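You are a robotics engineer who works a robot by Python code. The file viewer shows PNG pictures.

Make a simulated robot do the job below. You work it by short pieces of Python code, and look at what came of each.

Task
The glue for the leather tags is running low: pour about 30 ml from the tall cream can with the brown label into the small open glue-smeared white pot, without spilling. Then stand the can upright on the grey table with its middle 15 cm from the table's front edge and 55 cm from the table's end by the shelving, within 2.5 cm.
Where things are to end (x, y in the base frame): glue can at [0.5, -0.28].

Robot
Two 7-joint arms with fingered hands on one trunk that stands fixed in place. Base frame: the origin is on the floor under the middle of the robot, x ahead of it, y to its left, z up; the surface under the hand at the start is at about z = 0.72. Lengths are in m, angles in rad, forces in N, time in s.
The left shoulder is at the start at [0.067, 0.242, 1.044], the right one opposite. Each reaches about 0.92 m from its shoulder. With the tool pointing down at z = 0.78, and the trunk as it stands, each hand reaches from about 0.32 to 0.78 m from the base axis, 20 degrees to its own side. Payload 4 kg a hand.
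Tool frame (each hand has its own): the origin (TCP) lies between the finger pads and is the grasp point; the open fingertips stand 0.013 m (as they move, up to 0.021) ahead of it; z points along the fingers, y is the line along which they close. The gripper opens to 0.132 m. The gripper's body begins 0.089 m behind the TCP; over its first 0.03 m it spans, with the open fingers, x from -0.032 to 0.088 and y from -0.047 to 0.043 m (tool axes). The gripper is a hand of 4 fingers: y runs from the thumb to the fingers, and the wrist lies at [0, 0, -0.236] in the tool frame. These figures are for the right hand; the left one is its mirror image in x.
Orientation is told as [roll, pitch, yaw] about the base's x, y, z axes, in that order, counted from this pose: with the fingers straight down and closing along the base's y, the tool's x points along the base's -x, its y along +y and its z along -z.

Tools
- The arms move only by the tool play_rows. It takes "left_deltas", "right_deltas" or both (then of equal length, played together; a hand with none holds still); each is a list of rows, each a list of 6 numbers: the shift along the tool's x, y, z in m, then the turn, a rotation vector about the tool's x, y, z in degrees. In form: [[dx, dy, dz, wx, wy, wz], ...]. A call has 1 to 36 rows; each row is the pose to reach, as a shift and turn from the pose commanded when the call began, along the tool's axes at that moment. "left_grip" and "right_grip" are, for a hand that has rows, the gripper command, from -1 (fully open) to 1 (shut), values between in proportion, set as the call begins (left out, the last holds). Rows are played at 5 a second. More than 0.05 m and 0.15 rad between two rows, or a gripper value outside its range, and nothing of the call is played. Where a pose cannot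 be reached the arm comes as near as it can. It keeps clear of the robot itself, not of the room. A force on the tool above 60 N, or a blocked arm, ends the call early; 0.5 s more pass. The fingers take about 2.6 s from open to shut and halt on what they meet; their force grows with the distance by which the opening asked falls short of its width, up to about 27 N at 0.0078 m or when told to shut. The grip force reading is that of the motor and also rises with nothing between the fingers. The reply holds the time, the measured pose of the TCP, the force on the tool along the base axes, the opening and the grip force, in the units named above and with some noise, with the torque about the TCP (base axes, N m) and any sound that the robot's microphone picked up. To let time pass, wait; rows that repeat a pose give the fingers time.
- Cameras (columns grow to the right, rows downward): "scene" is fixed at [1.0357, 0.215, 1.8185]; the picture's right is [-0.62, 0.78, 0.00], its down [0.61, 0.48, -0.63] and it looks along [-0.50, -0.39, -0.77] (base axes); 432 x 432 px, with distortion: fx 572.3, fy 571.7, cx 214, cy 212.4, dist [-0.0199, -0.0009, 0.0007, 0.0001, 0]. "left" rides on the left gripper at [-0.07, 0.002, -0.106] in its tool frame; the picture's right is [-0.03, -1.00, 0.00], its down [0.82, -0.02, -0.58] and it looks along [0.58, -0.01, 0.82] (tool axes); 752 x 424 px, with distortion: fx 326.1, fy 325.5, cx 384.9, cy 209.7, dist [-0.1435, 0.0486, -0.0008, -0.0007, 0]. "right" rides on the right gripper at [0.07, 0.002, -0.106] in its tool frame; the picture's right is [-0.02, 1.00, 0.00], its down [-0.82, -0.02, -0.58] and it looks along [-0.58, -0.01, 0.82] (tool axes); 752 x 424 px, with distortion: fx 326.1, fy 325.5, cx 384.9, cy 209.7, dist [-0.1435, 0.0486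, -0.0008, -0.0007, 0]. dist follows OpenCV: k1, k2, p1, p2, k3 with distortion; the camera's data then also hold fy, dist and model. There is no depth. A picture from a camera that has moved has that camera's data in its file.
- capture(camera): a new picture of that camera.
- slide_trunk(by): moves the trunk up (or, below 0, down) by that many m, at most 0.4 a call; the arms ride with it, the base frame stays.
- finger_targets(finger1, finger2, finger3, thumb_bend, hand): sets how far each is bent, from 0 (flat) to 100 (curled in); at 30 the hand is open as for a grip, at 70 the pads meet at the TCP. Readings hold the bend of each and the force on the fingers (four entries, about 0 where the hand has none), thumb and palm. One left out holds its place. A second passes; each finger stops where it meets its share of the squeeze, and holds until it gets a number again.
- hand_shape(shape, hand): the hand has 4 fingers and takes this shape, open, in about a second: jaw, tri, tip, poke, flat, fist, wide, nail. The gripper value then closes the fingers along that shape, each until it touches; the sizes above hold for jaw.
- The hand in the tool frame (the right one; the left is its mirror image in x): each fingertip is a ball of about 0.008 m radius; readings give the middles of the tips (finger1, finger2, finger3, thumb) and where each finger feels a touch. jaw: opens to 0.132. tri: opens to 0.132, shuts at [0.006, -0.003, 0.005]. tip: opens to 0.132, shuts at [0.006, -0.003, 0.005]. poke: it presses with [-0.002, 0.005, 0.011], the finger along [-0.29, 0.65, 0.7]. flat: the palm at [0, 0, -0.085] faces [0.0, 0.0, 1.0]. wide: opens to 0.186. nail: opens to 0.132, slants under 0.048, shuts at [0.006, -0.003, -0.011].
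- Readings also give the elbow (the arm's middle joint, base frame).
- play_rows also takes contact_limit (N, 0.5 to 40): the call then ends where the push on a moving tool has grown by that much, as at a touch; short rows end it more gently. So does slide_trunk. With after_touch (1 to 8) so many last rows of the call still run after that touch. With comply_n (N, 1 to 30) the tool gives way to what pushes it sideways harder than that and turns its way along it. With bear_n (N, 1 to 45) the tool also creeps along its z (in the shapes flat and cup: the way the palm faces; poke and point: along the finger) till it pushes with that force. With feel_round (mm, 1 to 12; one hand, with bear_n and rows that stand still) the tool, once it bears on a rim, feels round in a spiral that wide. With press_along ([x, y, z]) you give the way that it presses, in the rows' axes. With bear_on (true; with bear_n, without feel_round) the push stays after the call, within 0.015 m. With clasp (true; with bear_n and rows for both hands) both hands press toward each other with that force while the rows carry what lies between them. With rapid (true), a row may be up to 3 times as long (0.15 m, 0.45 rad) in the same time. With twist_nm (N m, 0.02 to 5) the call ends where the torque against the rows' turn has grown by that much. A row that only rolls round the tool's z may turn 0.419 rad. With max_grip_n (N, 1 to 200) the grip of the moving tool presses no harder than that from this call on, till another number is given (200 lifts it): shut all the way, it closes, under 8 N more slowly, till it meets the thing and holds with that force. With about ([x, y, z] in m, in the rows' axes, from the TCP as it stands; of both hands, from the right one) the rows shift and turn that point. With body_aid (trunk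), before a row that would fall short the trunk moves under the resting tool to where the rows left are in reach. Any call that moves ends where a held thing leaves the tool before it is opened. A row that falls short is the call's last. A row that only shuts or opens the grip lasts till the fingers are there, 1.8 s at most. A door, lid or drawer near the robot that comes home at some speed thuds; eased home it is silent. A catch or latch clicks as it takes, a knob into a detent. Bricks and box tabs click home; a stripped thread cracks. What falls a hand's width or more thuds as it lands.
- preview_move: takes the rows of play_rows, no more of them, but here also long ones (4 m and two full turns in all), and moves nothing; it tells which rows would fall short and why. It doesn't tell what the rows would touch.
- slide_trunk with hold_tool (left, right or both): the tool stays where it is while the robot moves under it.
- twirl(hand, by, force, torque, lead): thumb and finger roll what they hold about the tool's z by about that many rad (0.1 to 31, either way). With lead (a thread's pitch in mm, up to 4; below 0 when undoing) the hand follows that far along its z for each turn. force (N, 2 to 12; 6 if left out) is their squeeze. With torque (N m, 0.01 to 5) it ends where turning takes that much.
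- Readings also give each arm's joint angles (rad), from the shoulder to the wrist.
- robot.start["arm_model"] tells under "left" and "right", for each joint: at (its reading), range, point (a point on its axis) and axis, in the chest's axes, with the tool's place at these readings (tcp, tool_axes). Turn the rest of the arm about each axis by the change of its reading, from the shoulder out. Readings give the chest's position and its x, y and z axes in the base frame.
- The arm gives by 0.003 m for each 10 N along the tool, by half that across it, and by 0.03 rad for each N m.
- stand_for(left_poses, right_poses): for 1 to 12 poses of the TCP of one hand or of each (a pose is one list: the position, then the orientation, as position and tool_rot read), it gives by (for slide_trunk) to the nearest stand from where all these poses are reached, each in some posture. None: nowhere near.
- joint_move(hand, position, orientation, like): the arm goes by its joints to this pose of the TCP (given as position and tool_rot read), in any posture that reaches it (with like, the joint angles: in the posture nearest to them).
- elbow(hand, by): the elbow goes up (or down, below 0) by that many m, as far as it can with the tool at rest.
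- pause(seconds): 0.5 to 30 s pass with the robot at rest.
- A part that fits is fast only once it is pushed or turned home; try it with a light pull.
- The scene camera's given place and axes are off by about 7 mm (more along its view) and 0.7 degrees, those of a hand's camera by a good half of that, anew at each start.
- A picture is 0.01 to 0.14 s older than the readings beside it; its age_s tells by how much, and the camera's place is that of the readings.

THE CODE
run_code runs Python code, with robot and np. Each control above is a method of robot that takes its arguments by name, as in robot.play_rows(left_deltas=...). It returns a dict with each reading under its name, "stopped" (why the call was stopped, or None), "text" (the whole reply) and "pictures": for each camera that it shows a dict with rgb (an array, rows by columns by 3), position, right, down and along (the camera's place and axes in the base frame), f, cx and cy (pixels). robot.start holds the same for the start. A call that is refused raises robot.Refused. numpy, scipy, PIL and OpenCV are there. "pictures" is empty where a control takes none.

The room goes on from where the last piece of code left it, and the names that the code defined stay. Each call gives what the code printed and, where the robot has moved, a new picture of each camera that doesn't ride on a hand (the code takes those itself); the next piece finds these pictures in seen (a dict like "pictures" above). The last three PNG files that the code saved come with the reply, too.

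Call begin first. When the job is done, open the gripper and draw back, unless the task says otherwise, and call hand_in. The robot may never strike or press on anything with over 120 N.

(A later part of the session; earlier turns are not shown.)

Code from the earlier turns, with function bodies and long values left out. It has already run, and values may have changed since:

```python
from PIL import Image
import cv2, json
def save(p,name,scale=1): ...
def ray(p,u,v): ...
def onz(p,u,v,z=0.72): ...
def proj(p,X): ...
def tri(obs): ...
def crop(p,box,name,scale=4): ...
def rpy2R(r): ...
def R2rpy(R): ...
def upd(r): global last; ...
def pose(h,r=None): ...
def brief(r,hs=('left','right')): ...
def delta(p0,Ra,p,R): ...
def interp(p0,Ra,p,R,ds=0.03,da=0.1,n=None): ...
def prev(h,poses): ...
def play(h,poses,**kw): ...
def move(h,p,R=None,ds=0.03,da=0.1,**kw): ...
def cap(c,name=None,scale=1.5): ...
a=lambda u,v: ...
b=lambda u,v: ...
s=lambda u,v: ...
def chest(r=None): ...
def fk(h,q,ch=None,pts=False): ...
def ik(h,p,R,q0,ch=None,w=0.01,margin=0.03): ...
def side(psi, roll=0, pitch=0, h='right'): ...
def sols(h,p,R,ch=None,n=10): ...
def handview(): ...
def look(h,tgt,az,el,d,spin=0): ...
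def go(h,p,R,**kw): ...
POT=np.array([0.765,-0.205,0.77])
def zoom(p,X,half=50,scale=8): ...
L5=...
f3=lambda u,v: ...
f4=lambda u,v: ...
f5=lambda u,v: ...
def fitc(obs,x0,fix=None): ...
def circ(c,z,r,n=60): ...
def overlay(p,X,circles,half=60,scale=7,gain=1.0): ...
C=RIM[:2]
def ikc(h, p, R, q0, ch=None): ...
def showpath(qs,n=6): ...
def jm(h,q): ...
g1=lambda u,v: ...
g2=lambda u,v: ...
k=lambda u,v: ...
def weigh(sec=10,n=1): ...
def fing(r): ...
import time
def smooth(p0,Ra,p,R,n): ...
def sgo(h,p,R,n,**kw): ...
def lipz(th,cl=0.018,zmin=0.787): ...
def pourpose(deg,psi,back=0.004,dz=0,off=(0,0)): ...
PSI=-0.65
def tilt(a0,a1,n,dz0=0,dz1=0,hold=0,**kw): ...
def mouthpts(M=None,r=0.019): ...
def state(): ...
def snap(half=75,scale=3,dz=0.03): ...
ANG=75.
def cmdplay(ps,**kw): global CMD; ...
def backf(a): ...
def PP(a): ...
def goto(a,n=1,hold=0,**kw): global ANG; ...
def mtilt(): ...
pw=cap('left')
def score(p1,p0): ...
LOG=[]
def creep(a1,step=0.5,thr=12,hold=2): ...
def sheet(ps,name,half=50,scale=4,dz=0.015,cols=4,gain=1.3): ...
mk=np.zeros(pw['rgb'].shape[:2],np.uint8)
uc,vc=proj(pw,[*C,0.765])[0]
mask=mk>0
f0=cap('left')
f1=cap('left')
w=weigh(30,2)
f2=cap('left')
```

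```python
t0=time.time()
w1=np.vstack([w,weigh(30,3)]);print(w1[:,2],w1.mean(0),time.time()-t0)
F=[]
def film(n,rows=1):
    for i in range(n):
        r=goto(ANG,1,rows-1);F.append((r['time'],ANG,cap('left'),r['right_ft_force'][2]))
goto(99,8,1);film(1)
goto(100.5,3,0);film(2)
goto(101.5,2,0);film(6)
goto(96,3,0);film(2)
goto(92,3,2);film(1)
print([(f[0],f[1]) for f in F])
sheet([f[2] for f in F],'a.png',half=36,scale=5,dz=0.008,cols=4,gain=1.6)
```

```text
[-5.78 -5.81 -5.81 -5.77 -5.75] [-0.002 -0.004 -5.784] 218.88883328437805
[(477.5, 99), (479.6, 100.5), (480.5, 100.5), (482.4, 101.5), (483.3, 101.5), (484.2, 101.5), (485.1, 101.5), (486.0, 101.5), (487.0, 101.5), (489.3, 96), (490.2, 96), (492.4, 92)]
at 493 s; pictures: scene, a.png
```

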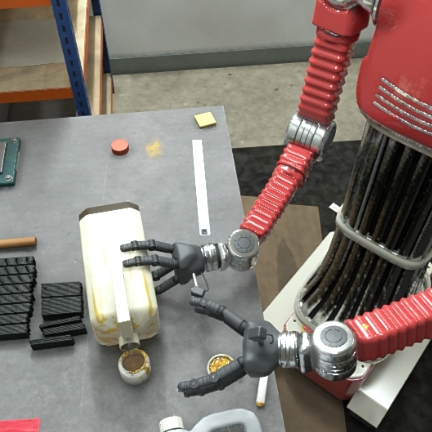

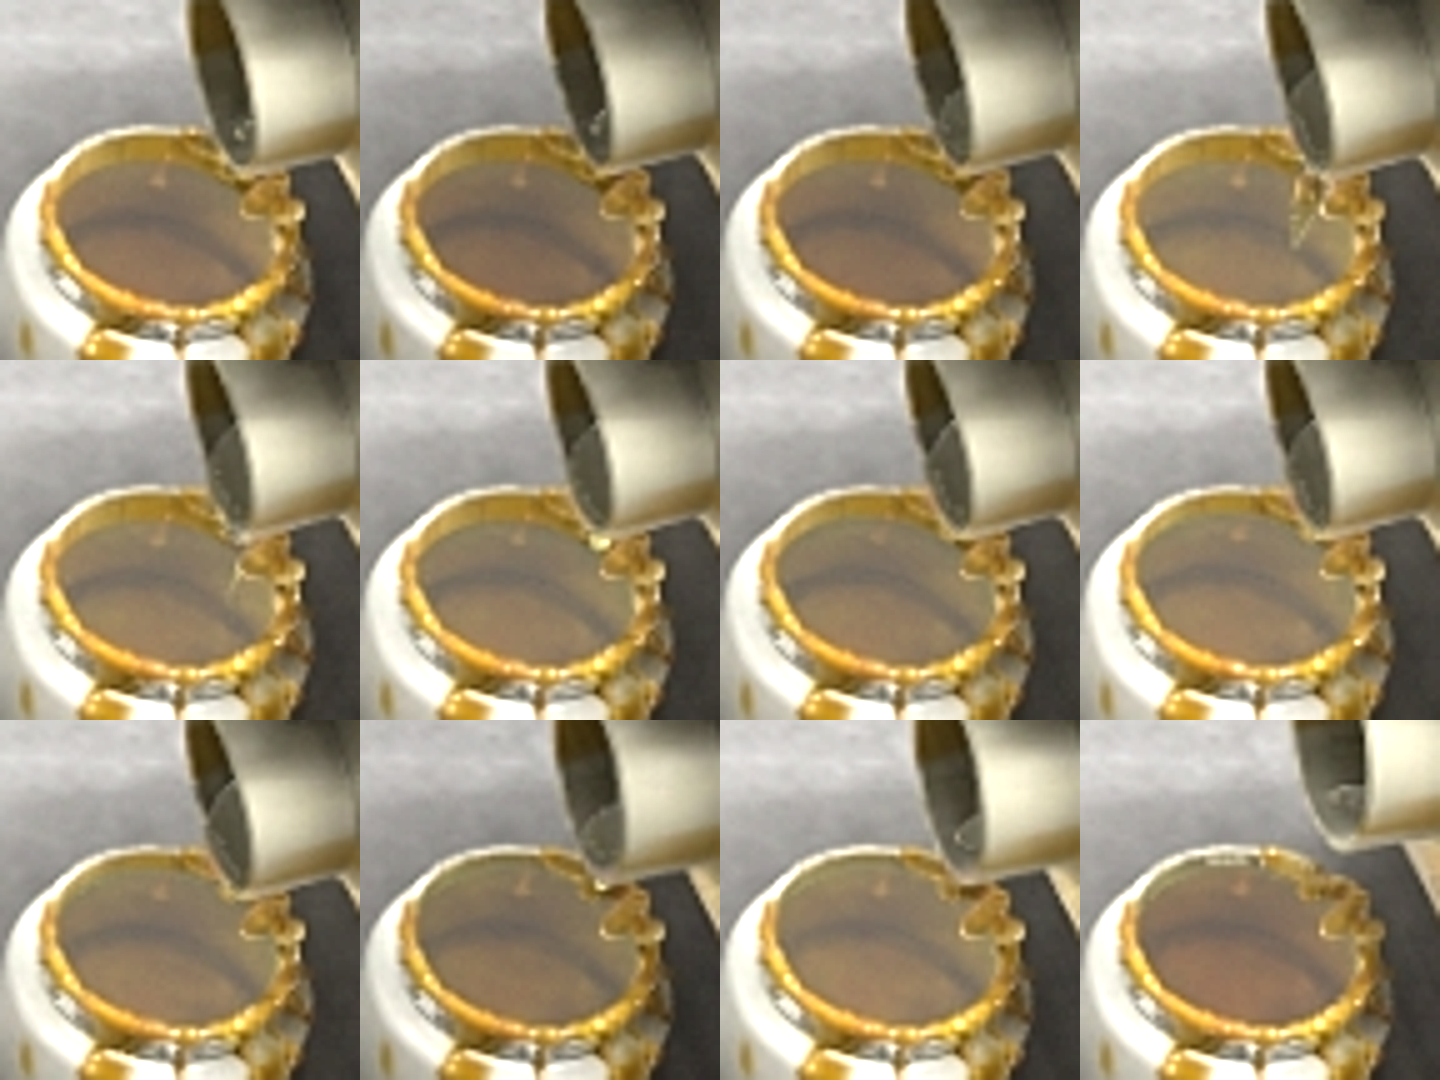

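```python
goto(86,5,2);state()
f3_=cap('left');s3_=cap('scene')
w2=weigh(30,3);print(w2[:,2],w2.mean(0))
f4_=cap('left')
sheet([F[0][2],F[-1][2],f3_,f4_],'a.png',half=44,scale=8,dz=-0.008,cols=2,gain=1.5)
zoom(s3_,[*C,0.76],40,10)[0].save('b.png')
```

```text
t 497.0 tilt 86.33 lip [ 0.7458 -0.2064  0.8165] rel [-0.0067 -0.0057] F [0.5, 0.1, -6.3] stop None
[-5.66 -5.63 -5.64] [ 0.0067  0.0067 -5.6433]
at 588 s; pictures: scene, a.png, b.png
```

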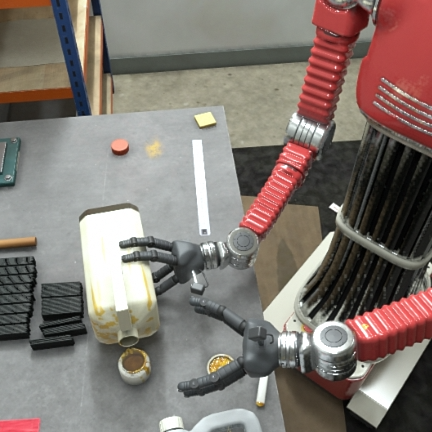

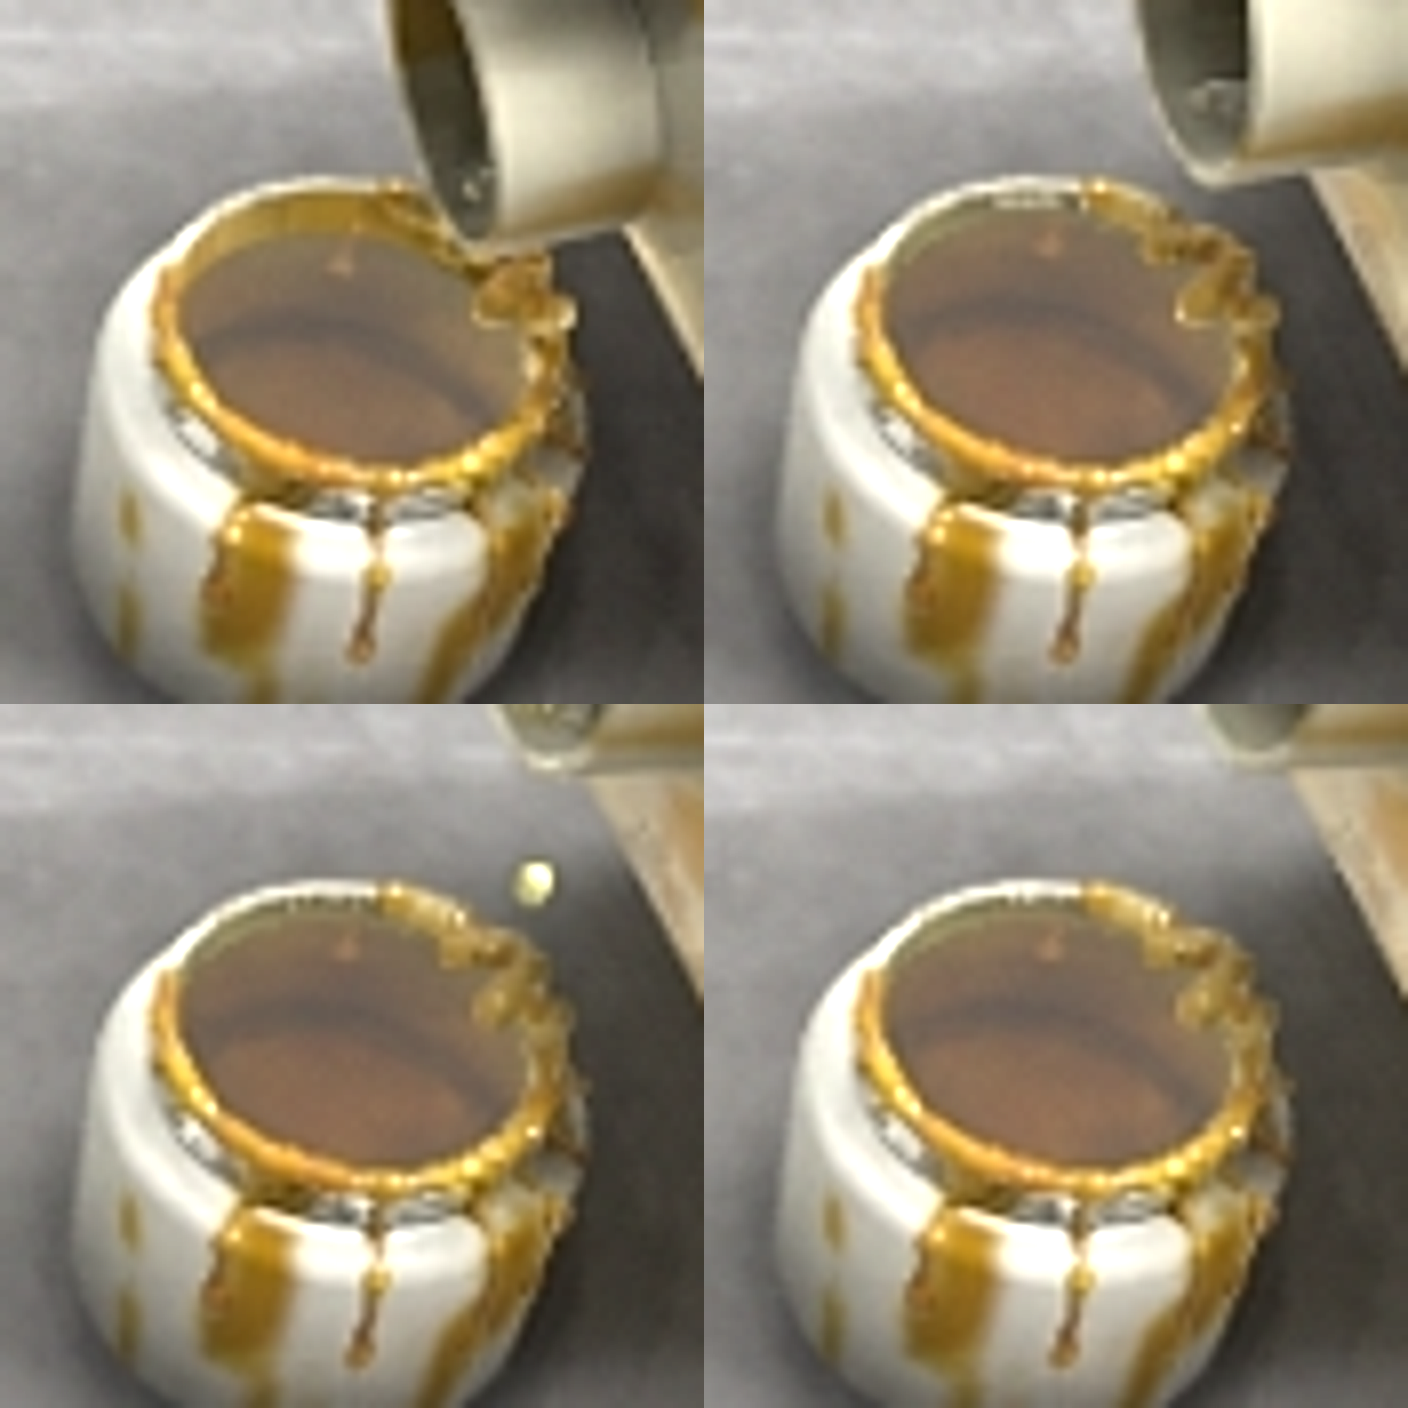

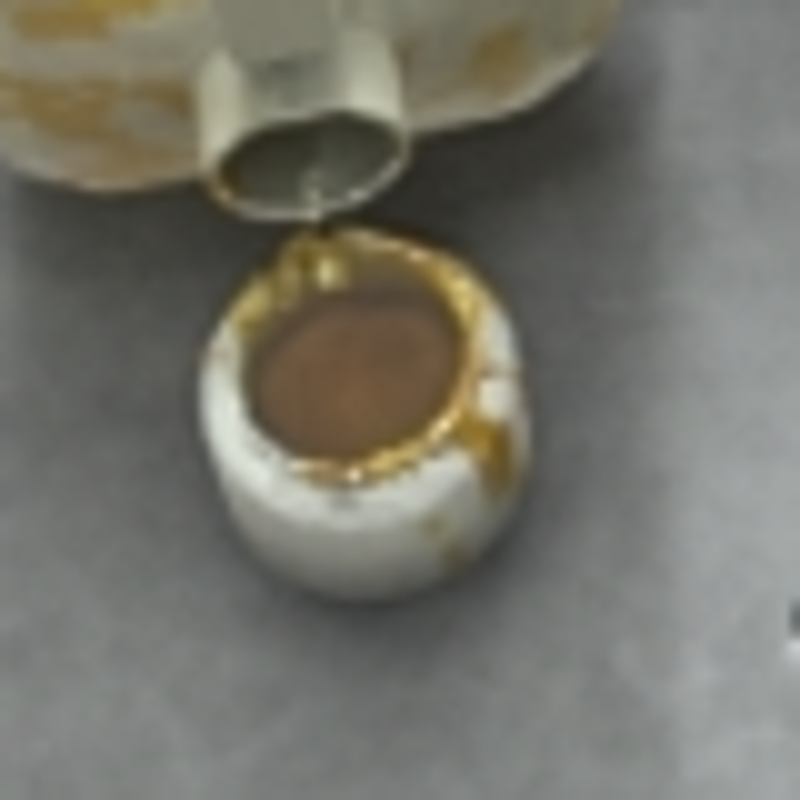

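```python
goto(70,16,5);fa=cap('left')
goto(45,16,2);state()
p,R=pose('right')
d3=np.array([-np.sin(PSI),np.cos(PSI),0])
sgo('right',p-0.10*d3+[0,0,0.02],side(PSI,np.radians(20)),20)
p,R=look('left',POT,np.radians(130),np.radians(45),0.22,0)
if go('left',p,R,ds=0.015):
    upd(robot.pause(seconds=0.5)); M5=cap('left','b.png')
    a_=zoom(L5,[*C,0.757],55,7)[0];b_=zoom(M5,[*C,0.757],55,7)[0]
    Image.fromarray(np.clip(np.hstack([np.array(a_),np.array(b_)])*1.3,0,255).astype(np.uint8)).save('a.png')
```

```text
t 596.0 tilt 45.19 lip [ 0.7442 -0.2085  0.984 ] rel [-0.0083 -0.0079] F [-0.2, -0.5, -5.2] stop None
t 600.5 stopped None
right [0.5893, -0.3744, 0.9052] [1.565, 1.22, -2.217] F [-0.3, -0.2, -6.1] T [0.18, 0.03, 0.0] gap 0.1217 gf 27.1 q [0.068, -0.024, 0.01, 1.693, 1.754, 0.646, -0.6] elb [0.0708, -0.2352, 0.8843]
left hand would fall short: row 3, 4 (row 3: joint 7 at its end (1 is at the shoulder); short by 0.025 m and 0.052 rad; the last pose is in reach with the trunk moved by -0.1 m; with body_aid the robot looks for a place from which the rows are in reach)
left fingertips at the last pose, as now bent (base frame): [[0.786, -0.116, 0.857], [0.782, -0.111, 0.821], [0.668, -0.205, 0.818], [0.671, -0.21, 0.853]]
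at 600 s; pictures: scene
```

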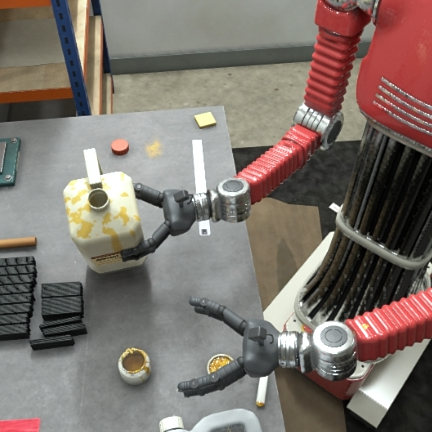

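```python
P4=np.array([*C,0.76])
for az,el,dd,spin in [(125,45,0.20,-25),(120,45,0.20,-40),(125,50,0.19,-20),(125,30,0.22,-30),(125,25,0.24,-40),(130,70,0.18,0),(130,70,0.18,-30)]:
    p,R=look('left',P4,np.radians(az),np.radians(el),dd,np.radians(spin))
    t=prev('left',interp(*pose('left'),p,R))
    print(az,el,dd,spin,p,t)
```

```text
125 45 0.2 -25 [ 0.7249 -0.1596  0.8148] left hand would fall short: row 4, 5 (row 4: joint 7 at its end (1 is at the shoulder); short by 0.008 m and 0.017 rad; the last pose is in reach with the trunk moved by -0.1 m; with body_aid the robot looks for a place from which the rows are in reach)
left fingertips at the last pose, as now bent (base frame): [[0.778, -0.104, 0.809], [0.766, -0.107, 0.775], [0.679, -0.22, 0.816], [0.692, -0.217, 0.85]]
120 45 0.2 -40 [ 0.7293 -0.1567  0.8146] left hand would fall short: row 6 (row 6: the arm would meet the robot's body; short by 0.014 m and 0.07 rad; another posture of the arm reaches the last pose; with body_aid the robot looks for a place from which the rows are in reach)
left fingertips at the last pose, as now bent (base frame): [[0.775, -0.098, 0.796], [0.758, -0.105, 0.765], [0.691, -0.221, 0.829], [0.708, -0.213, 0.86]]
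125 50 0.19 -20 [ 0.7312 -0.1692  0.8113] left hand would fall short: row 4, 5 (row 4: joint 7 at its end (1 is at the shoulder); short by 0.006 m and 0.017 rad; the last pose is in reach with the trunk moved by -0.1 m; with body_aid the robot looks for a place from which the rows are in reach)
left fingertips at the last pose, as now bent (base frame): [[0.788, -0.117, 0.811], [0.775, -0.116, 0.777], [0.682, -0.227, 0.807], [0.694, -0.228, 0.84]]
125 30 0.22 -30 [ 0.7081 -0.135   0.8101] left hand would fall short: row 3, 4, 5, 6 (row 3: joint 7 at its end (1 is at the shoulder); short by 0.007 m and 0.035 rad; the last pose is in reach with the trunk moved by -0.1 m; with body_aid the robot looks for a place from which the rows are in reach)
left fingertips at the last pose, as now bent (base frame): [[0.759, -0.079, 0.795], [0.75, -0.091, 0.763], [0.665, -0.196, 0.823], [0.674, -0.184, 0.856]]
125 25 0.24 -40 [ 0.6958 -0.1163  0.8112] left hand would fall short: row 5, 6, 7, 8 (row 5: joint 7 at its end (1 is at the shoulder); short by 0.015 m and 0.105 rad; another posture of the arm reaches the last pose; with body_aid the robot looks for a place from which the rows are in reach)
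left fingertips at the last pose, as now bent (base frame): [[0.741, -0.06, 0.784], [0.731, -0.078, 0.754], [0.659, -0.177, 0.838], [0.669, -0.159, 0.867]]
130 70 0.18 0 [ 0.7424 -0.1898  0.8118] left hand would fall short: row 4, 5 (row 4: the arm is stretched; short by 0.015 m and 0.052 rad; the last pose is in reach with the trunk moved by -0.2 m; with body_aid the robot looks for a place from which the rows are in reach)
left fingertips at the last pose, as now bent (base frame): [[0.809, -0.154, 0.824], [0.796, -0.138, 0.794], [0.681, -0.231, 0.792], [0.694, -0.247, 0.821]]
130 70 0.18 -30 [ 0.7439 -0.1884  0.8118] left hand would fall short: row 6, 7 (row 6: the arm would meet the robot's body; short by 0.007 m and 0.035 rad; the last pose is in reach with the trunk moved by -0.2 m; with body_aid the robot looks for a place from which the rows are in reach)
left fingertips at the last pose, as now bent (base frame): [[0.786, -0.124, 0.81], [0.765, -0.12, 0.782], [0.708, -0.255, 0.805], [0.73, -0.259, 0.833]]
at 600 s; pictures: scene
```

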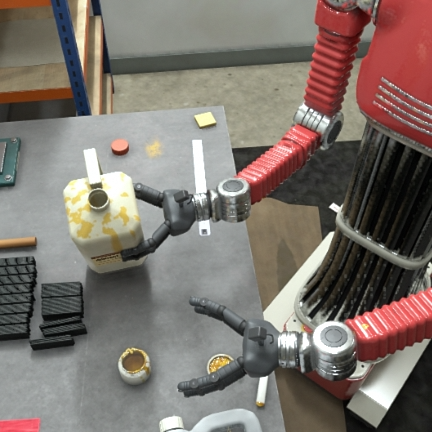

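```python
sgo('right',[0.53,-0.42,0.915],side(-0.25),16)
r=upd(robot.slide_trunk(by=-0.12,hold_tool='both'));brief(r);print(r['chest position'])
p,R=look('left',POT,np.radians(130),np.radians(45),0.22,0)
ok=go('left',p,R,ds=0.015)
if ok:
    upd(robot.pause(seconds=0.5)); M5=cap('left','b.png')
    a_=zoom(L5,[*C,0.757],55,7)[0];b_=zoom(M5,[*C,0.757],55,7)[0]
    Image.fromarray(np.clip(np.hstack([np.array(a_),np.array(b_)])*1.3,0,255).astype(np.uint8)).save('a.png')
```

```text
t 604.1 stopped None
right [0.5305, -0.4184, 0.9145] [-2.142, 1.565, 0.746] F [1.0, 0.5, -6.3] T [0.07, 0.13, 0.0] gap 0.1217 gf 26.4 q [-0.223, 0.288, 0.141, 1.92, 2.323, 0.251, -0.44] elb [-0.0288, -0.3499, 0.9028]
t 606.6 stopped None
left [0.7051, -0.0849, 0.91] [-0.655, -1.317, -0.366] F [-0.2, -0.4, -0.6] T [-0.02, 0.01, 0.0] gap 0.1322 gf 0.0 q [1.127, 0.333, -1.112, 1.314, -1.539, 0.354, -2.037] elb [0.3481, 0.3327, 0.9459]
right [0.5292, -0.419, 0.9172] [-2.32, 1.565, 0.567] F [0.1, 0.8, -5.8] T [0.05, 0.14, -0.01] gap 0.1217 gf 27.1 q [-0.19, 0.604, 0.11, 2.264, 2.67, 0.646, -0.539] elb [-0.007, -0.4461, 0.8319]
[0.0307, 0.0083, 1.1204]
t 608.4 stopped None
left [0.7246, -0.1564, 0.839] [0.108, -1.396, -0.981] F [-0.4, -0.8, 1.0] T [0.01, 0.01, 0.02] gap 0.1322 gf 0.0 q [1.028, 0.075, -1.11, 1.054, -2.08, 0.152, -1.843] elb [0.3385, 0.2417, 0.9101]
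at 609 s; pictures: scene, b.png, a.png
```

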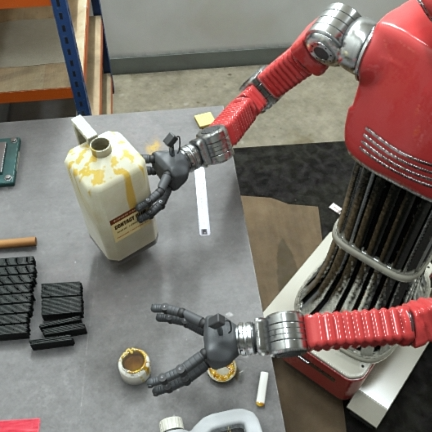

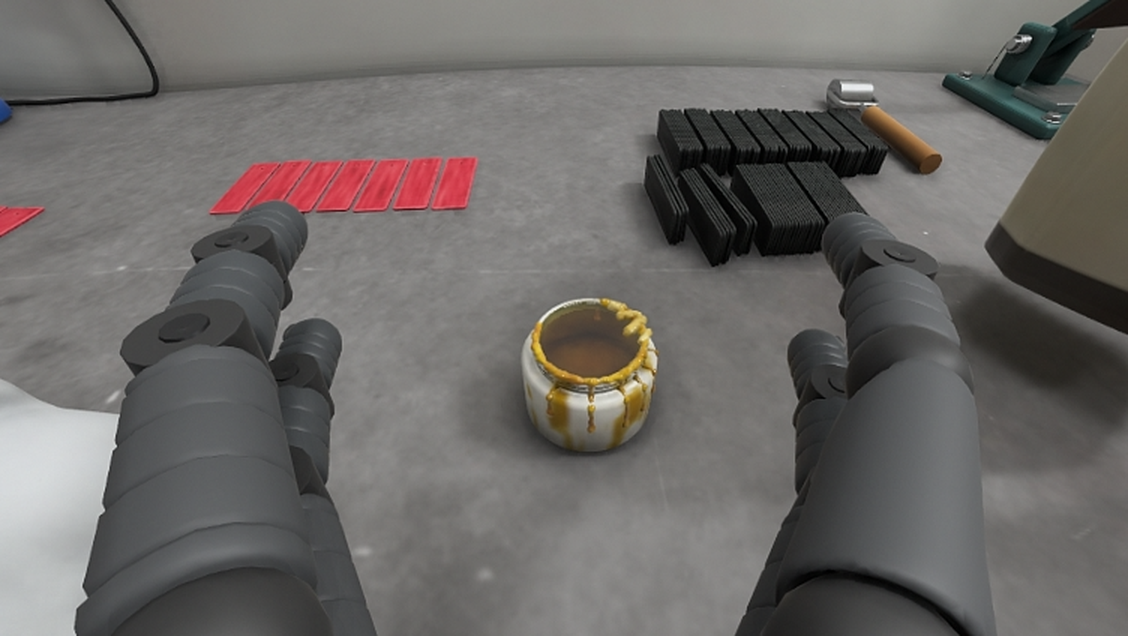

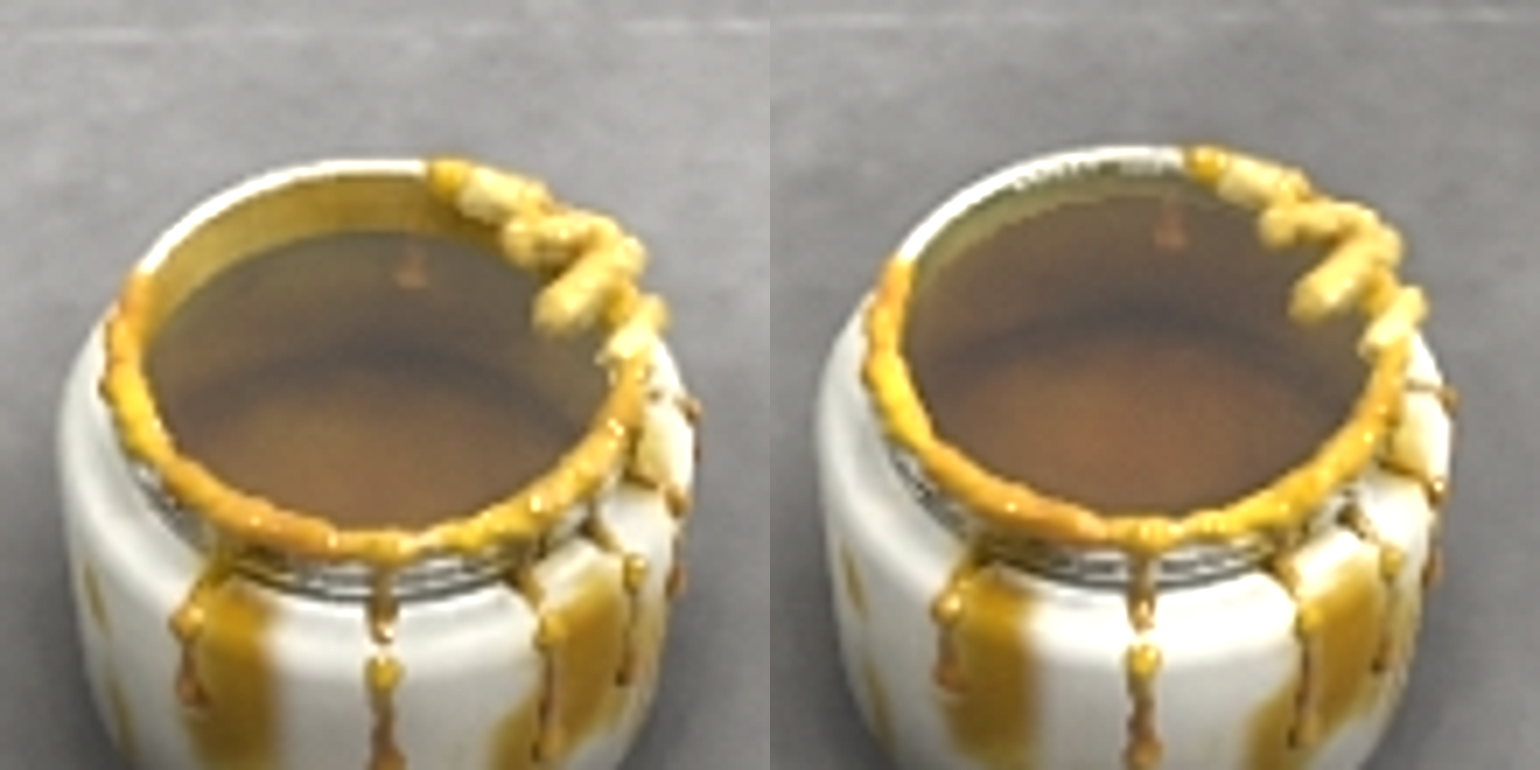

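```python
w3=weigh(30,3);print(w3[:,2],w3.mean(0))
p,R=look('left',np.array([*C,0.775]),np.radians(138),np.radians(27),0.20,0);print(p,p-0.236*R[:,2],p-0.138*R[:,2])
pp=p+np.array([0,0,0.012])
if go('left',pp,R,ds=0.01,contact_limit=5):
    upd(robot.pause(seconds=0.5)); M6=cap('left','b.png')
    b_=zoom(M6,[*C,0.757],62,9)[0]
    Image.fromarray(np.clip(np.array(b_)*1.2,0,255).astype(np.uint8)).save('a.png')
```

```text
[-5.62 -5.59 -5.6 ] [ 0.0067 -0.0033 -5.6033]
[ 0.7045 -0.1584  0.8119] [ 0.531  -0.0021  0.7781] [ 0.603  -0.067   0.7921]
t 701.1 stopped None
left [0.7038, -0.1588, 0.8231] [2.952, -1.426, 2.594] F [0.6, -0.4, -0.3] T [-0.03, -0.02, -0.03] gap 0.1322 gf 0.1 q [0.862, -0.005, -1.084, 0.949, -2.222, -0.318, -1.871] elb [0.3025, 0.2101, 0.8681]
at 702 s; pictures: scene, b.png, a.png
```

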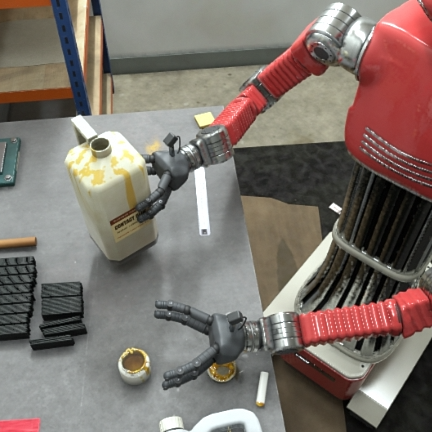

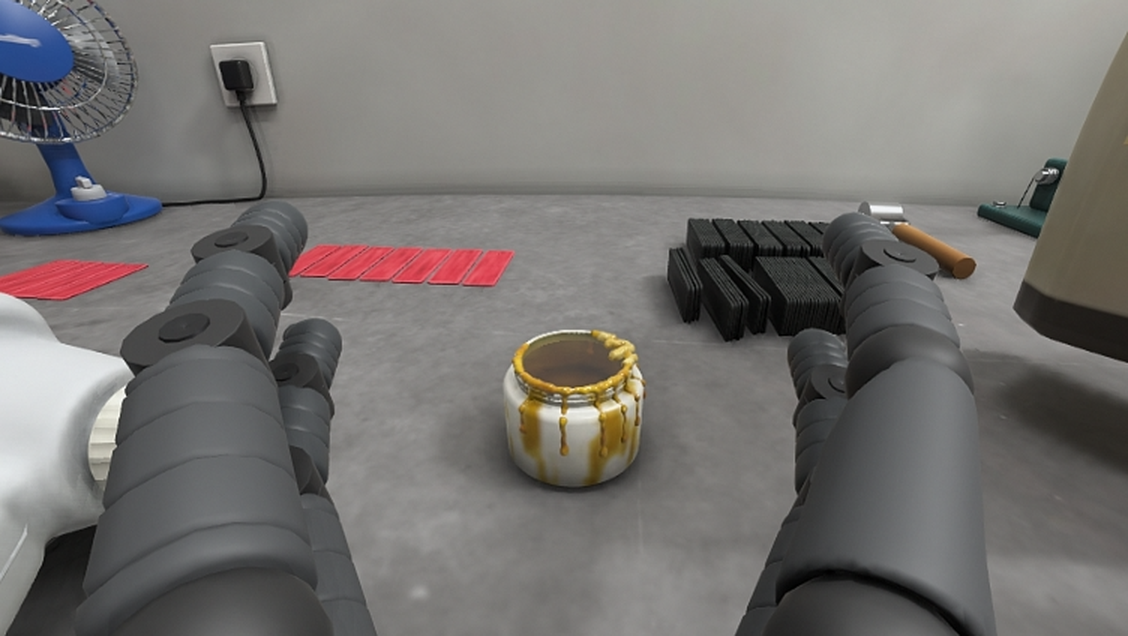

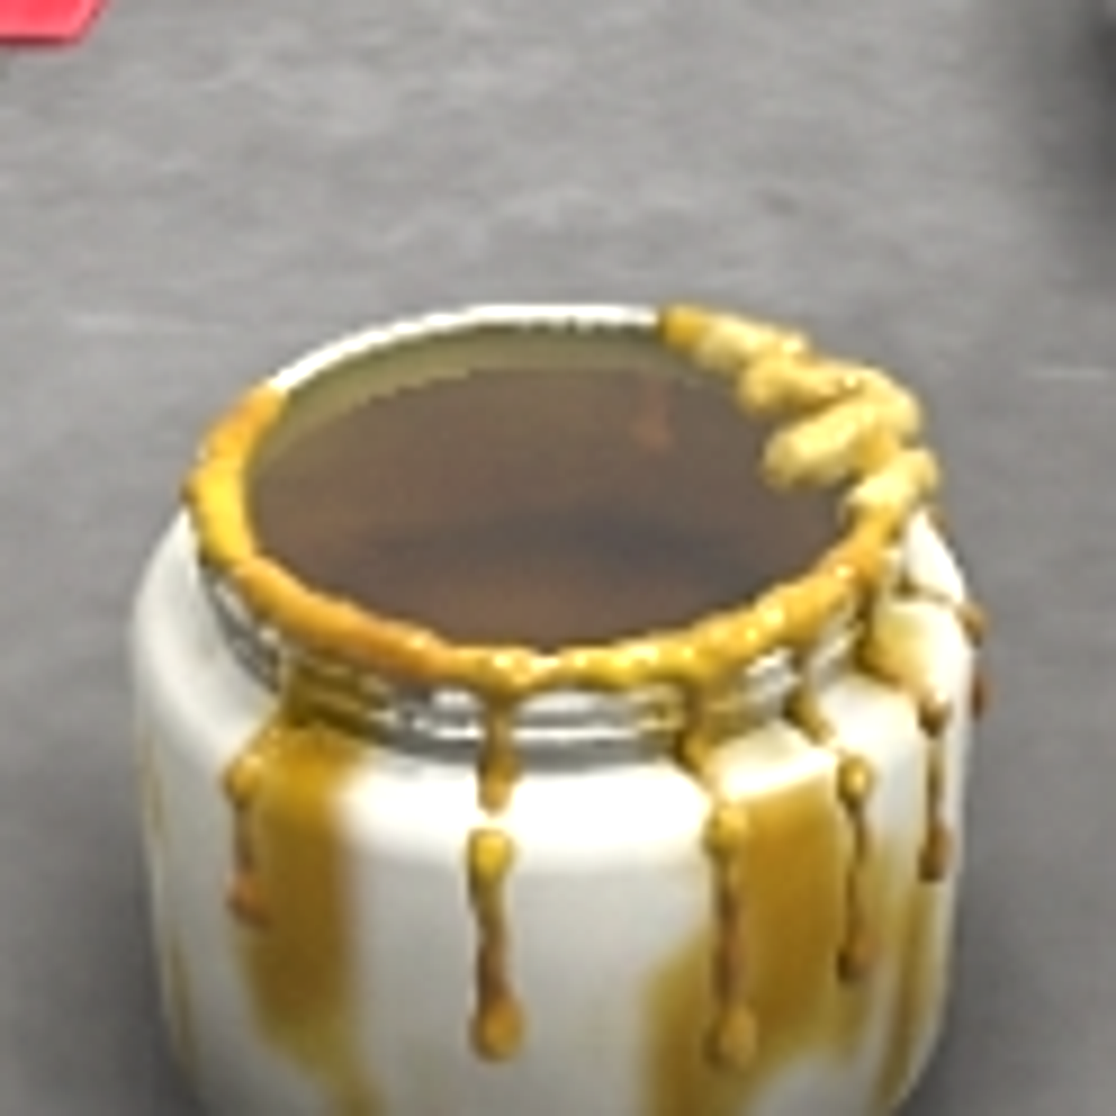

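```python
frames=[('pre%d'%i,LOG[i][0],LOG[i][4]) for i in (-8,-6,-4,-3,-2,-1)]+[('f0',321,f0),('f1',324,f1),('f2',385,f2)]+[('F%d'%i,f[0],f[2]) for i,f in enumerate(F)]+[('f3',497,f3_),('f4',588,f4_),('fa',592,fa)]
u0,v0=zoom(F[0][2],[*C,0.757],44,8)[1]
def up(p_,x0,y0,x1,y1,s=8):
    A=p_['rgb'][v0+y0:v0+y1,u0+x0:u0+x1].astype(np.float32);return cv2.resize(A,None,fx=s,fy=s,interpolation=cv2.INTER_CUBIC)
strips=[]
for nm,t,p_ in frames:
    A=up(p_,30,18,50,56)
    red=cv2.GaussianBlur(A[...,0]-A[...,1]*1.1+0*A[...,2],(0,0),6)
    lum=cv2.GaussianBlur(A.mean(2),(0,0),5)
    sub=lum[(29-18)*8:(36-18)*8,(40-30)*8:(46-30)*8]+2*red[(29-18)*8:(36-18)*8,(40-30)*8:(46-30)*8]
    iy,ix=np.unravel_index(sub.argmax(),sub.shape)
    col=lum[:,(35-30)*8:(44-30)*8].mean(1)
    arc=(36-18)*8+col[(36-18)*8:(46-18)*8].argmin()
    rimy=col[:(26-18)*8].argmax()
    print(nm,t,'drip %.2f'%(29+iy/8),'arc %.2f'%(18+arc/8),'rim %.2f'%(18+rimy/8))
    strips.append(np.clip(A[:,60:125]*1.7,0,255).astype(np.uint8))
Image.fromarray(np.hstack(strips)).resize((65*len(strips),304*3)).save('a.png')
```

```text
pre-8 308.8 drip 29.00 arc 41.00 rim 22.88
pre-6 310.2 drip 29.00 arc 41.00 rim 22.88
pre-4 312.8 drip 29.00 arc 41.25 rim 22.75
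pre-3 314.2 drip 29.00 arc 41.00 rim 22.75
pre-2 315.6 drip 29.00 arc 41.25 rim 22.88
pre-1 317.0 drip 29.00 arc 40.88 rim 22.75
f0 321 drip 29.00 arc 40.62 rim 22.88
f1 324 drip 29.00 arc 40.62 rim 22.88
f2 385 drip 29.00 arc 40.62 rim 23.00
F0 477.5 drip 29.00 arc 40.75 rim 22.88
F1 479.6 drip 29.00 arc 40.88 rim 22.75
F2 480.5 drip 33.00 arc 40.62 rim 22.75
F3 482.4 drip 33.12 arc 40.62 rim 22.75
F4 483.3 drip 29.00 arc 40.38 rim 22.75
F5 484.2 drip 29.00 arc 40.25 rim 22.75
F6 485.1 drip 32.25 arc 39.62 rim 22.75
F7 486.0 drip 31.88 arc 39.50 rim 22.75
F8 487.0 drip 31.38 arc 39.00 rim 22.75
F9 489.3 drip 30.62 arc 38.50 rim 22.88
F10 490.2 drip 30.75 arc 38.62 rim 22.88
F11 492.4 drip 30.50 arc 38.50 rim 23.00
f3 497 drip 30.62 arc 38.50 rim 23.00
f4 588 drip 30.50 arc 38.25 rim 23.12
fa 592 drip 30.50 arc 38.38 rim 23.00
at 702 s; pictures: a.png
```

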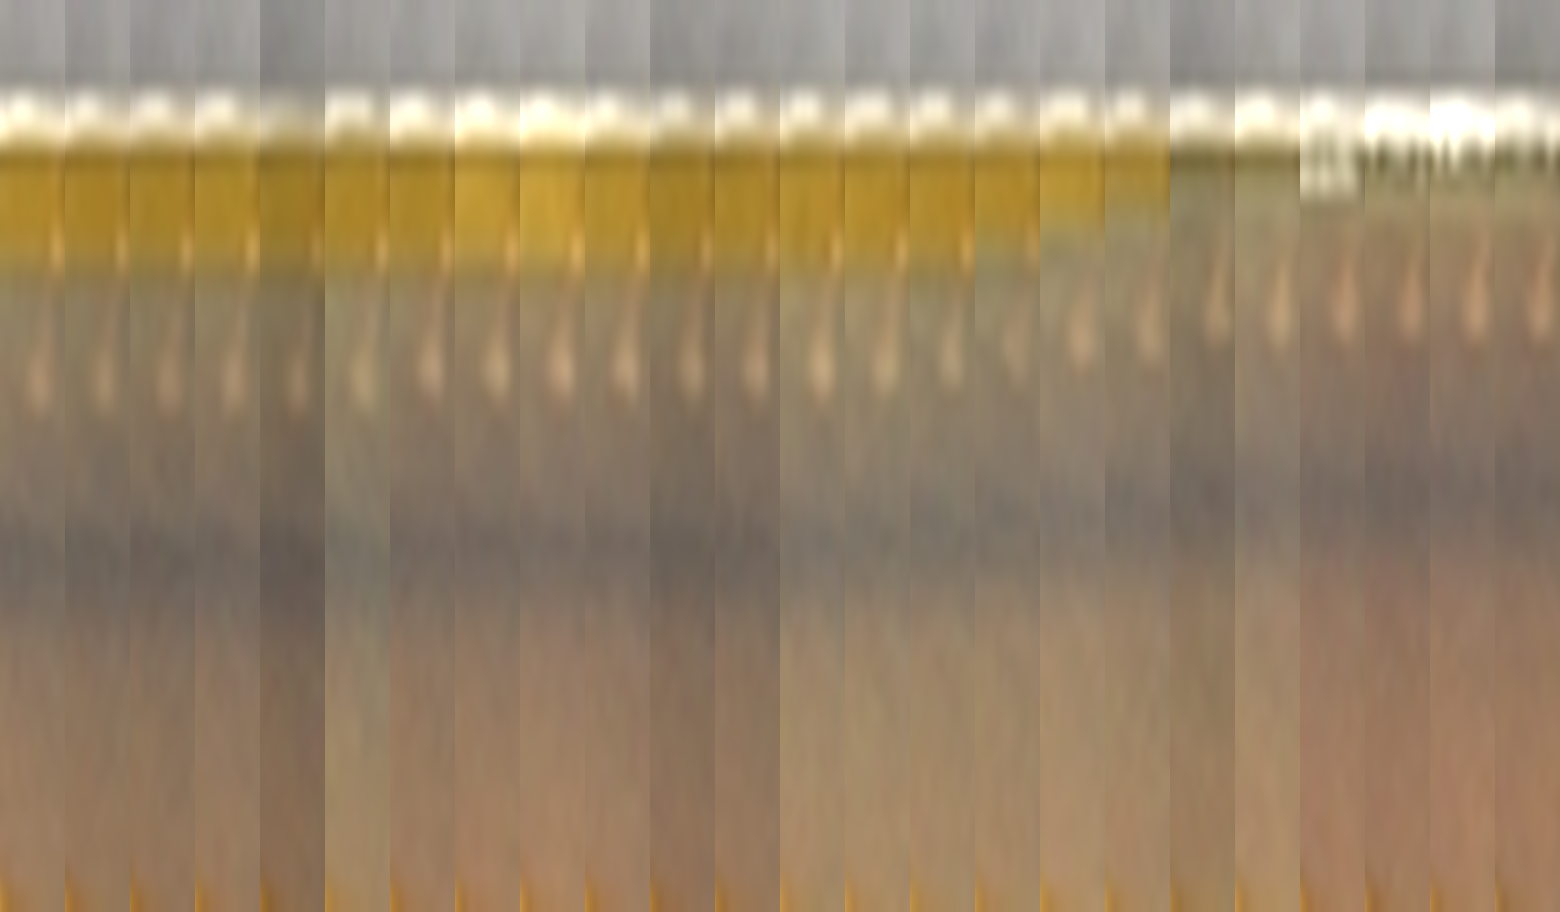

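```python
upd(robot.hand_shape(shape='wide',hand='left'))
NV=[]
for az,el,dd,tz in [(135,45,0.165,0.765),(135,62,0.15,0.765),(140,75,0.19,0.77)]:
    p,R=look('left',np.array([*C,tz]),np.radians(az),np.radians(el),dd,0)
    low=min((p+R@np.array([x,y,z]))[2] for x in (-.03,.03) for y in (-.11,.11) for z in (-0.005,))
    print(p,low,p-0.236*R[:,2])
    if go('left',p,R,ds=0.01,contact_limit=4):
        upd(robot.pause(seconds=0.5)); NV.append(cap('left'))
for i,p_ in enumerate(NV):
    b_=zoom(p_,[*C,0.76],80,7)[0]
    Image.fromarray(np.clip(np.array(b_)*1.25,0,255).astype(np.uint8)).save('abc'[i]+'.png')
```

```text
[ 0.7345 -0.1838  0.7951] 0.7638417756858801 [ 0.5701 -0.0192  0.8351]
t 705.1 stopped None
left [0.7365, -0.1826, 0.7953] [0.139, -1.4, -0.922] F [0.3, -0.5, 0.6] T [0.01, 0.02, 0.0] gap 0.1856 gf 0.0 q [0.969, -0.093, -1.026, 0.82, -2.178, 0.052, -1.901] elb [0.3236, 0.1823, 0.8972]
[ 0.7465 -0.1957  0.7878] 0.7609159477792109 [ 0.5976 -0.0467  0.894 ]
t 706.9 stopped None
left [0.7454, -0.195, 0.7887] [0.056, -1.106, -0.847] F [-0.2, 0.7, 0.4] T [-0.02, 0.02, 0.01] gap 0.1856 gf 0.1 q [1.047, -0.215, -0.853, 0.71, -2.414, 0.442, -1.808] elb [0.334, 0.146, 0.9287]
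[ 0.7422 -0.193   0.8325] 0.8107045515558956 [ 0.6033 -0.0763  0.9835]
t 710.2 stopped None
left [0.7441, -0.194, 0.8312] [0.017, -0.877, -0.727] F [-0.3, -0.4, -0.3] T [-0.03, 0.02, 0.02] gap 0.1856 gf 0.0 q [1.211, -0.241, -0.948, 0.733, -2.513, 0.775, -1.473] elb [0.3563, 0.1316, 0.9761]
at 711 s; pictures: scene, a.png, b.png, c.png
```

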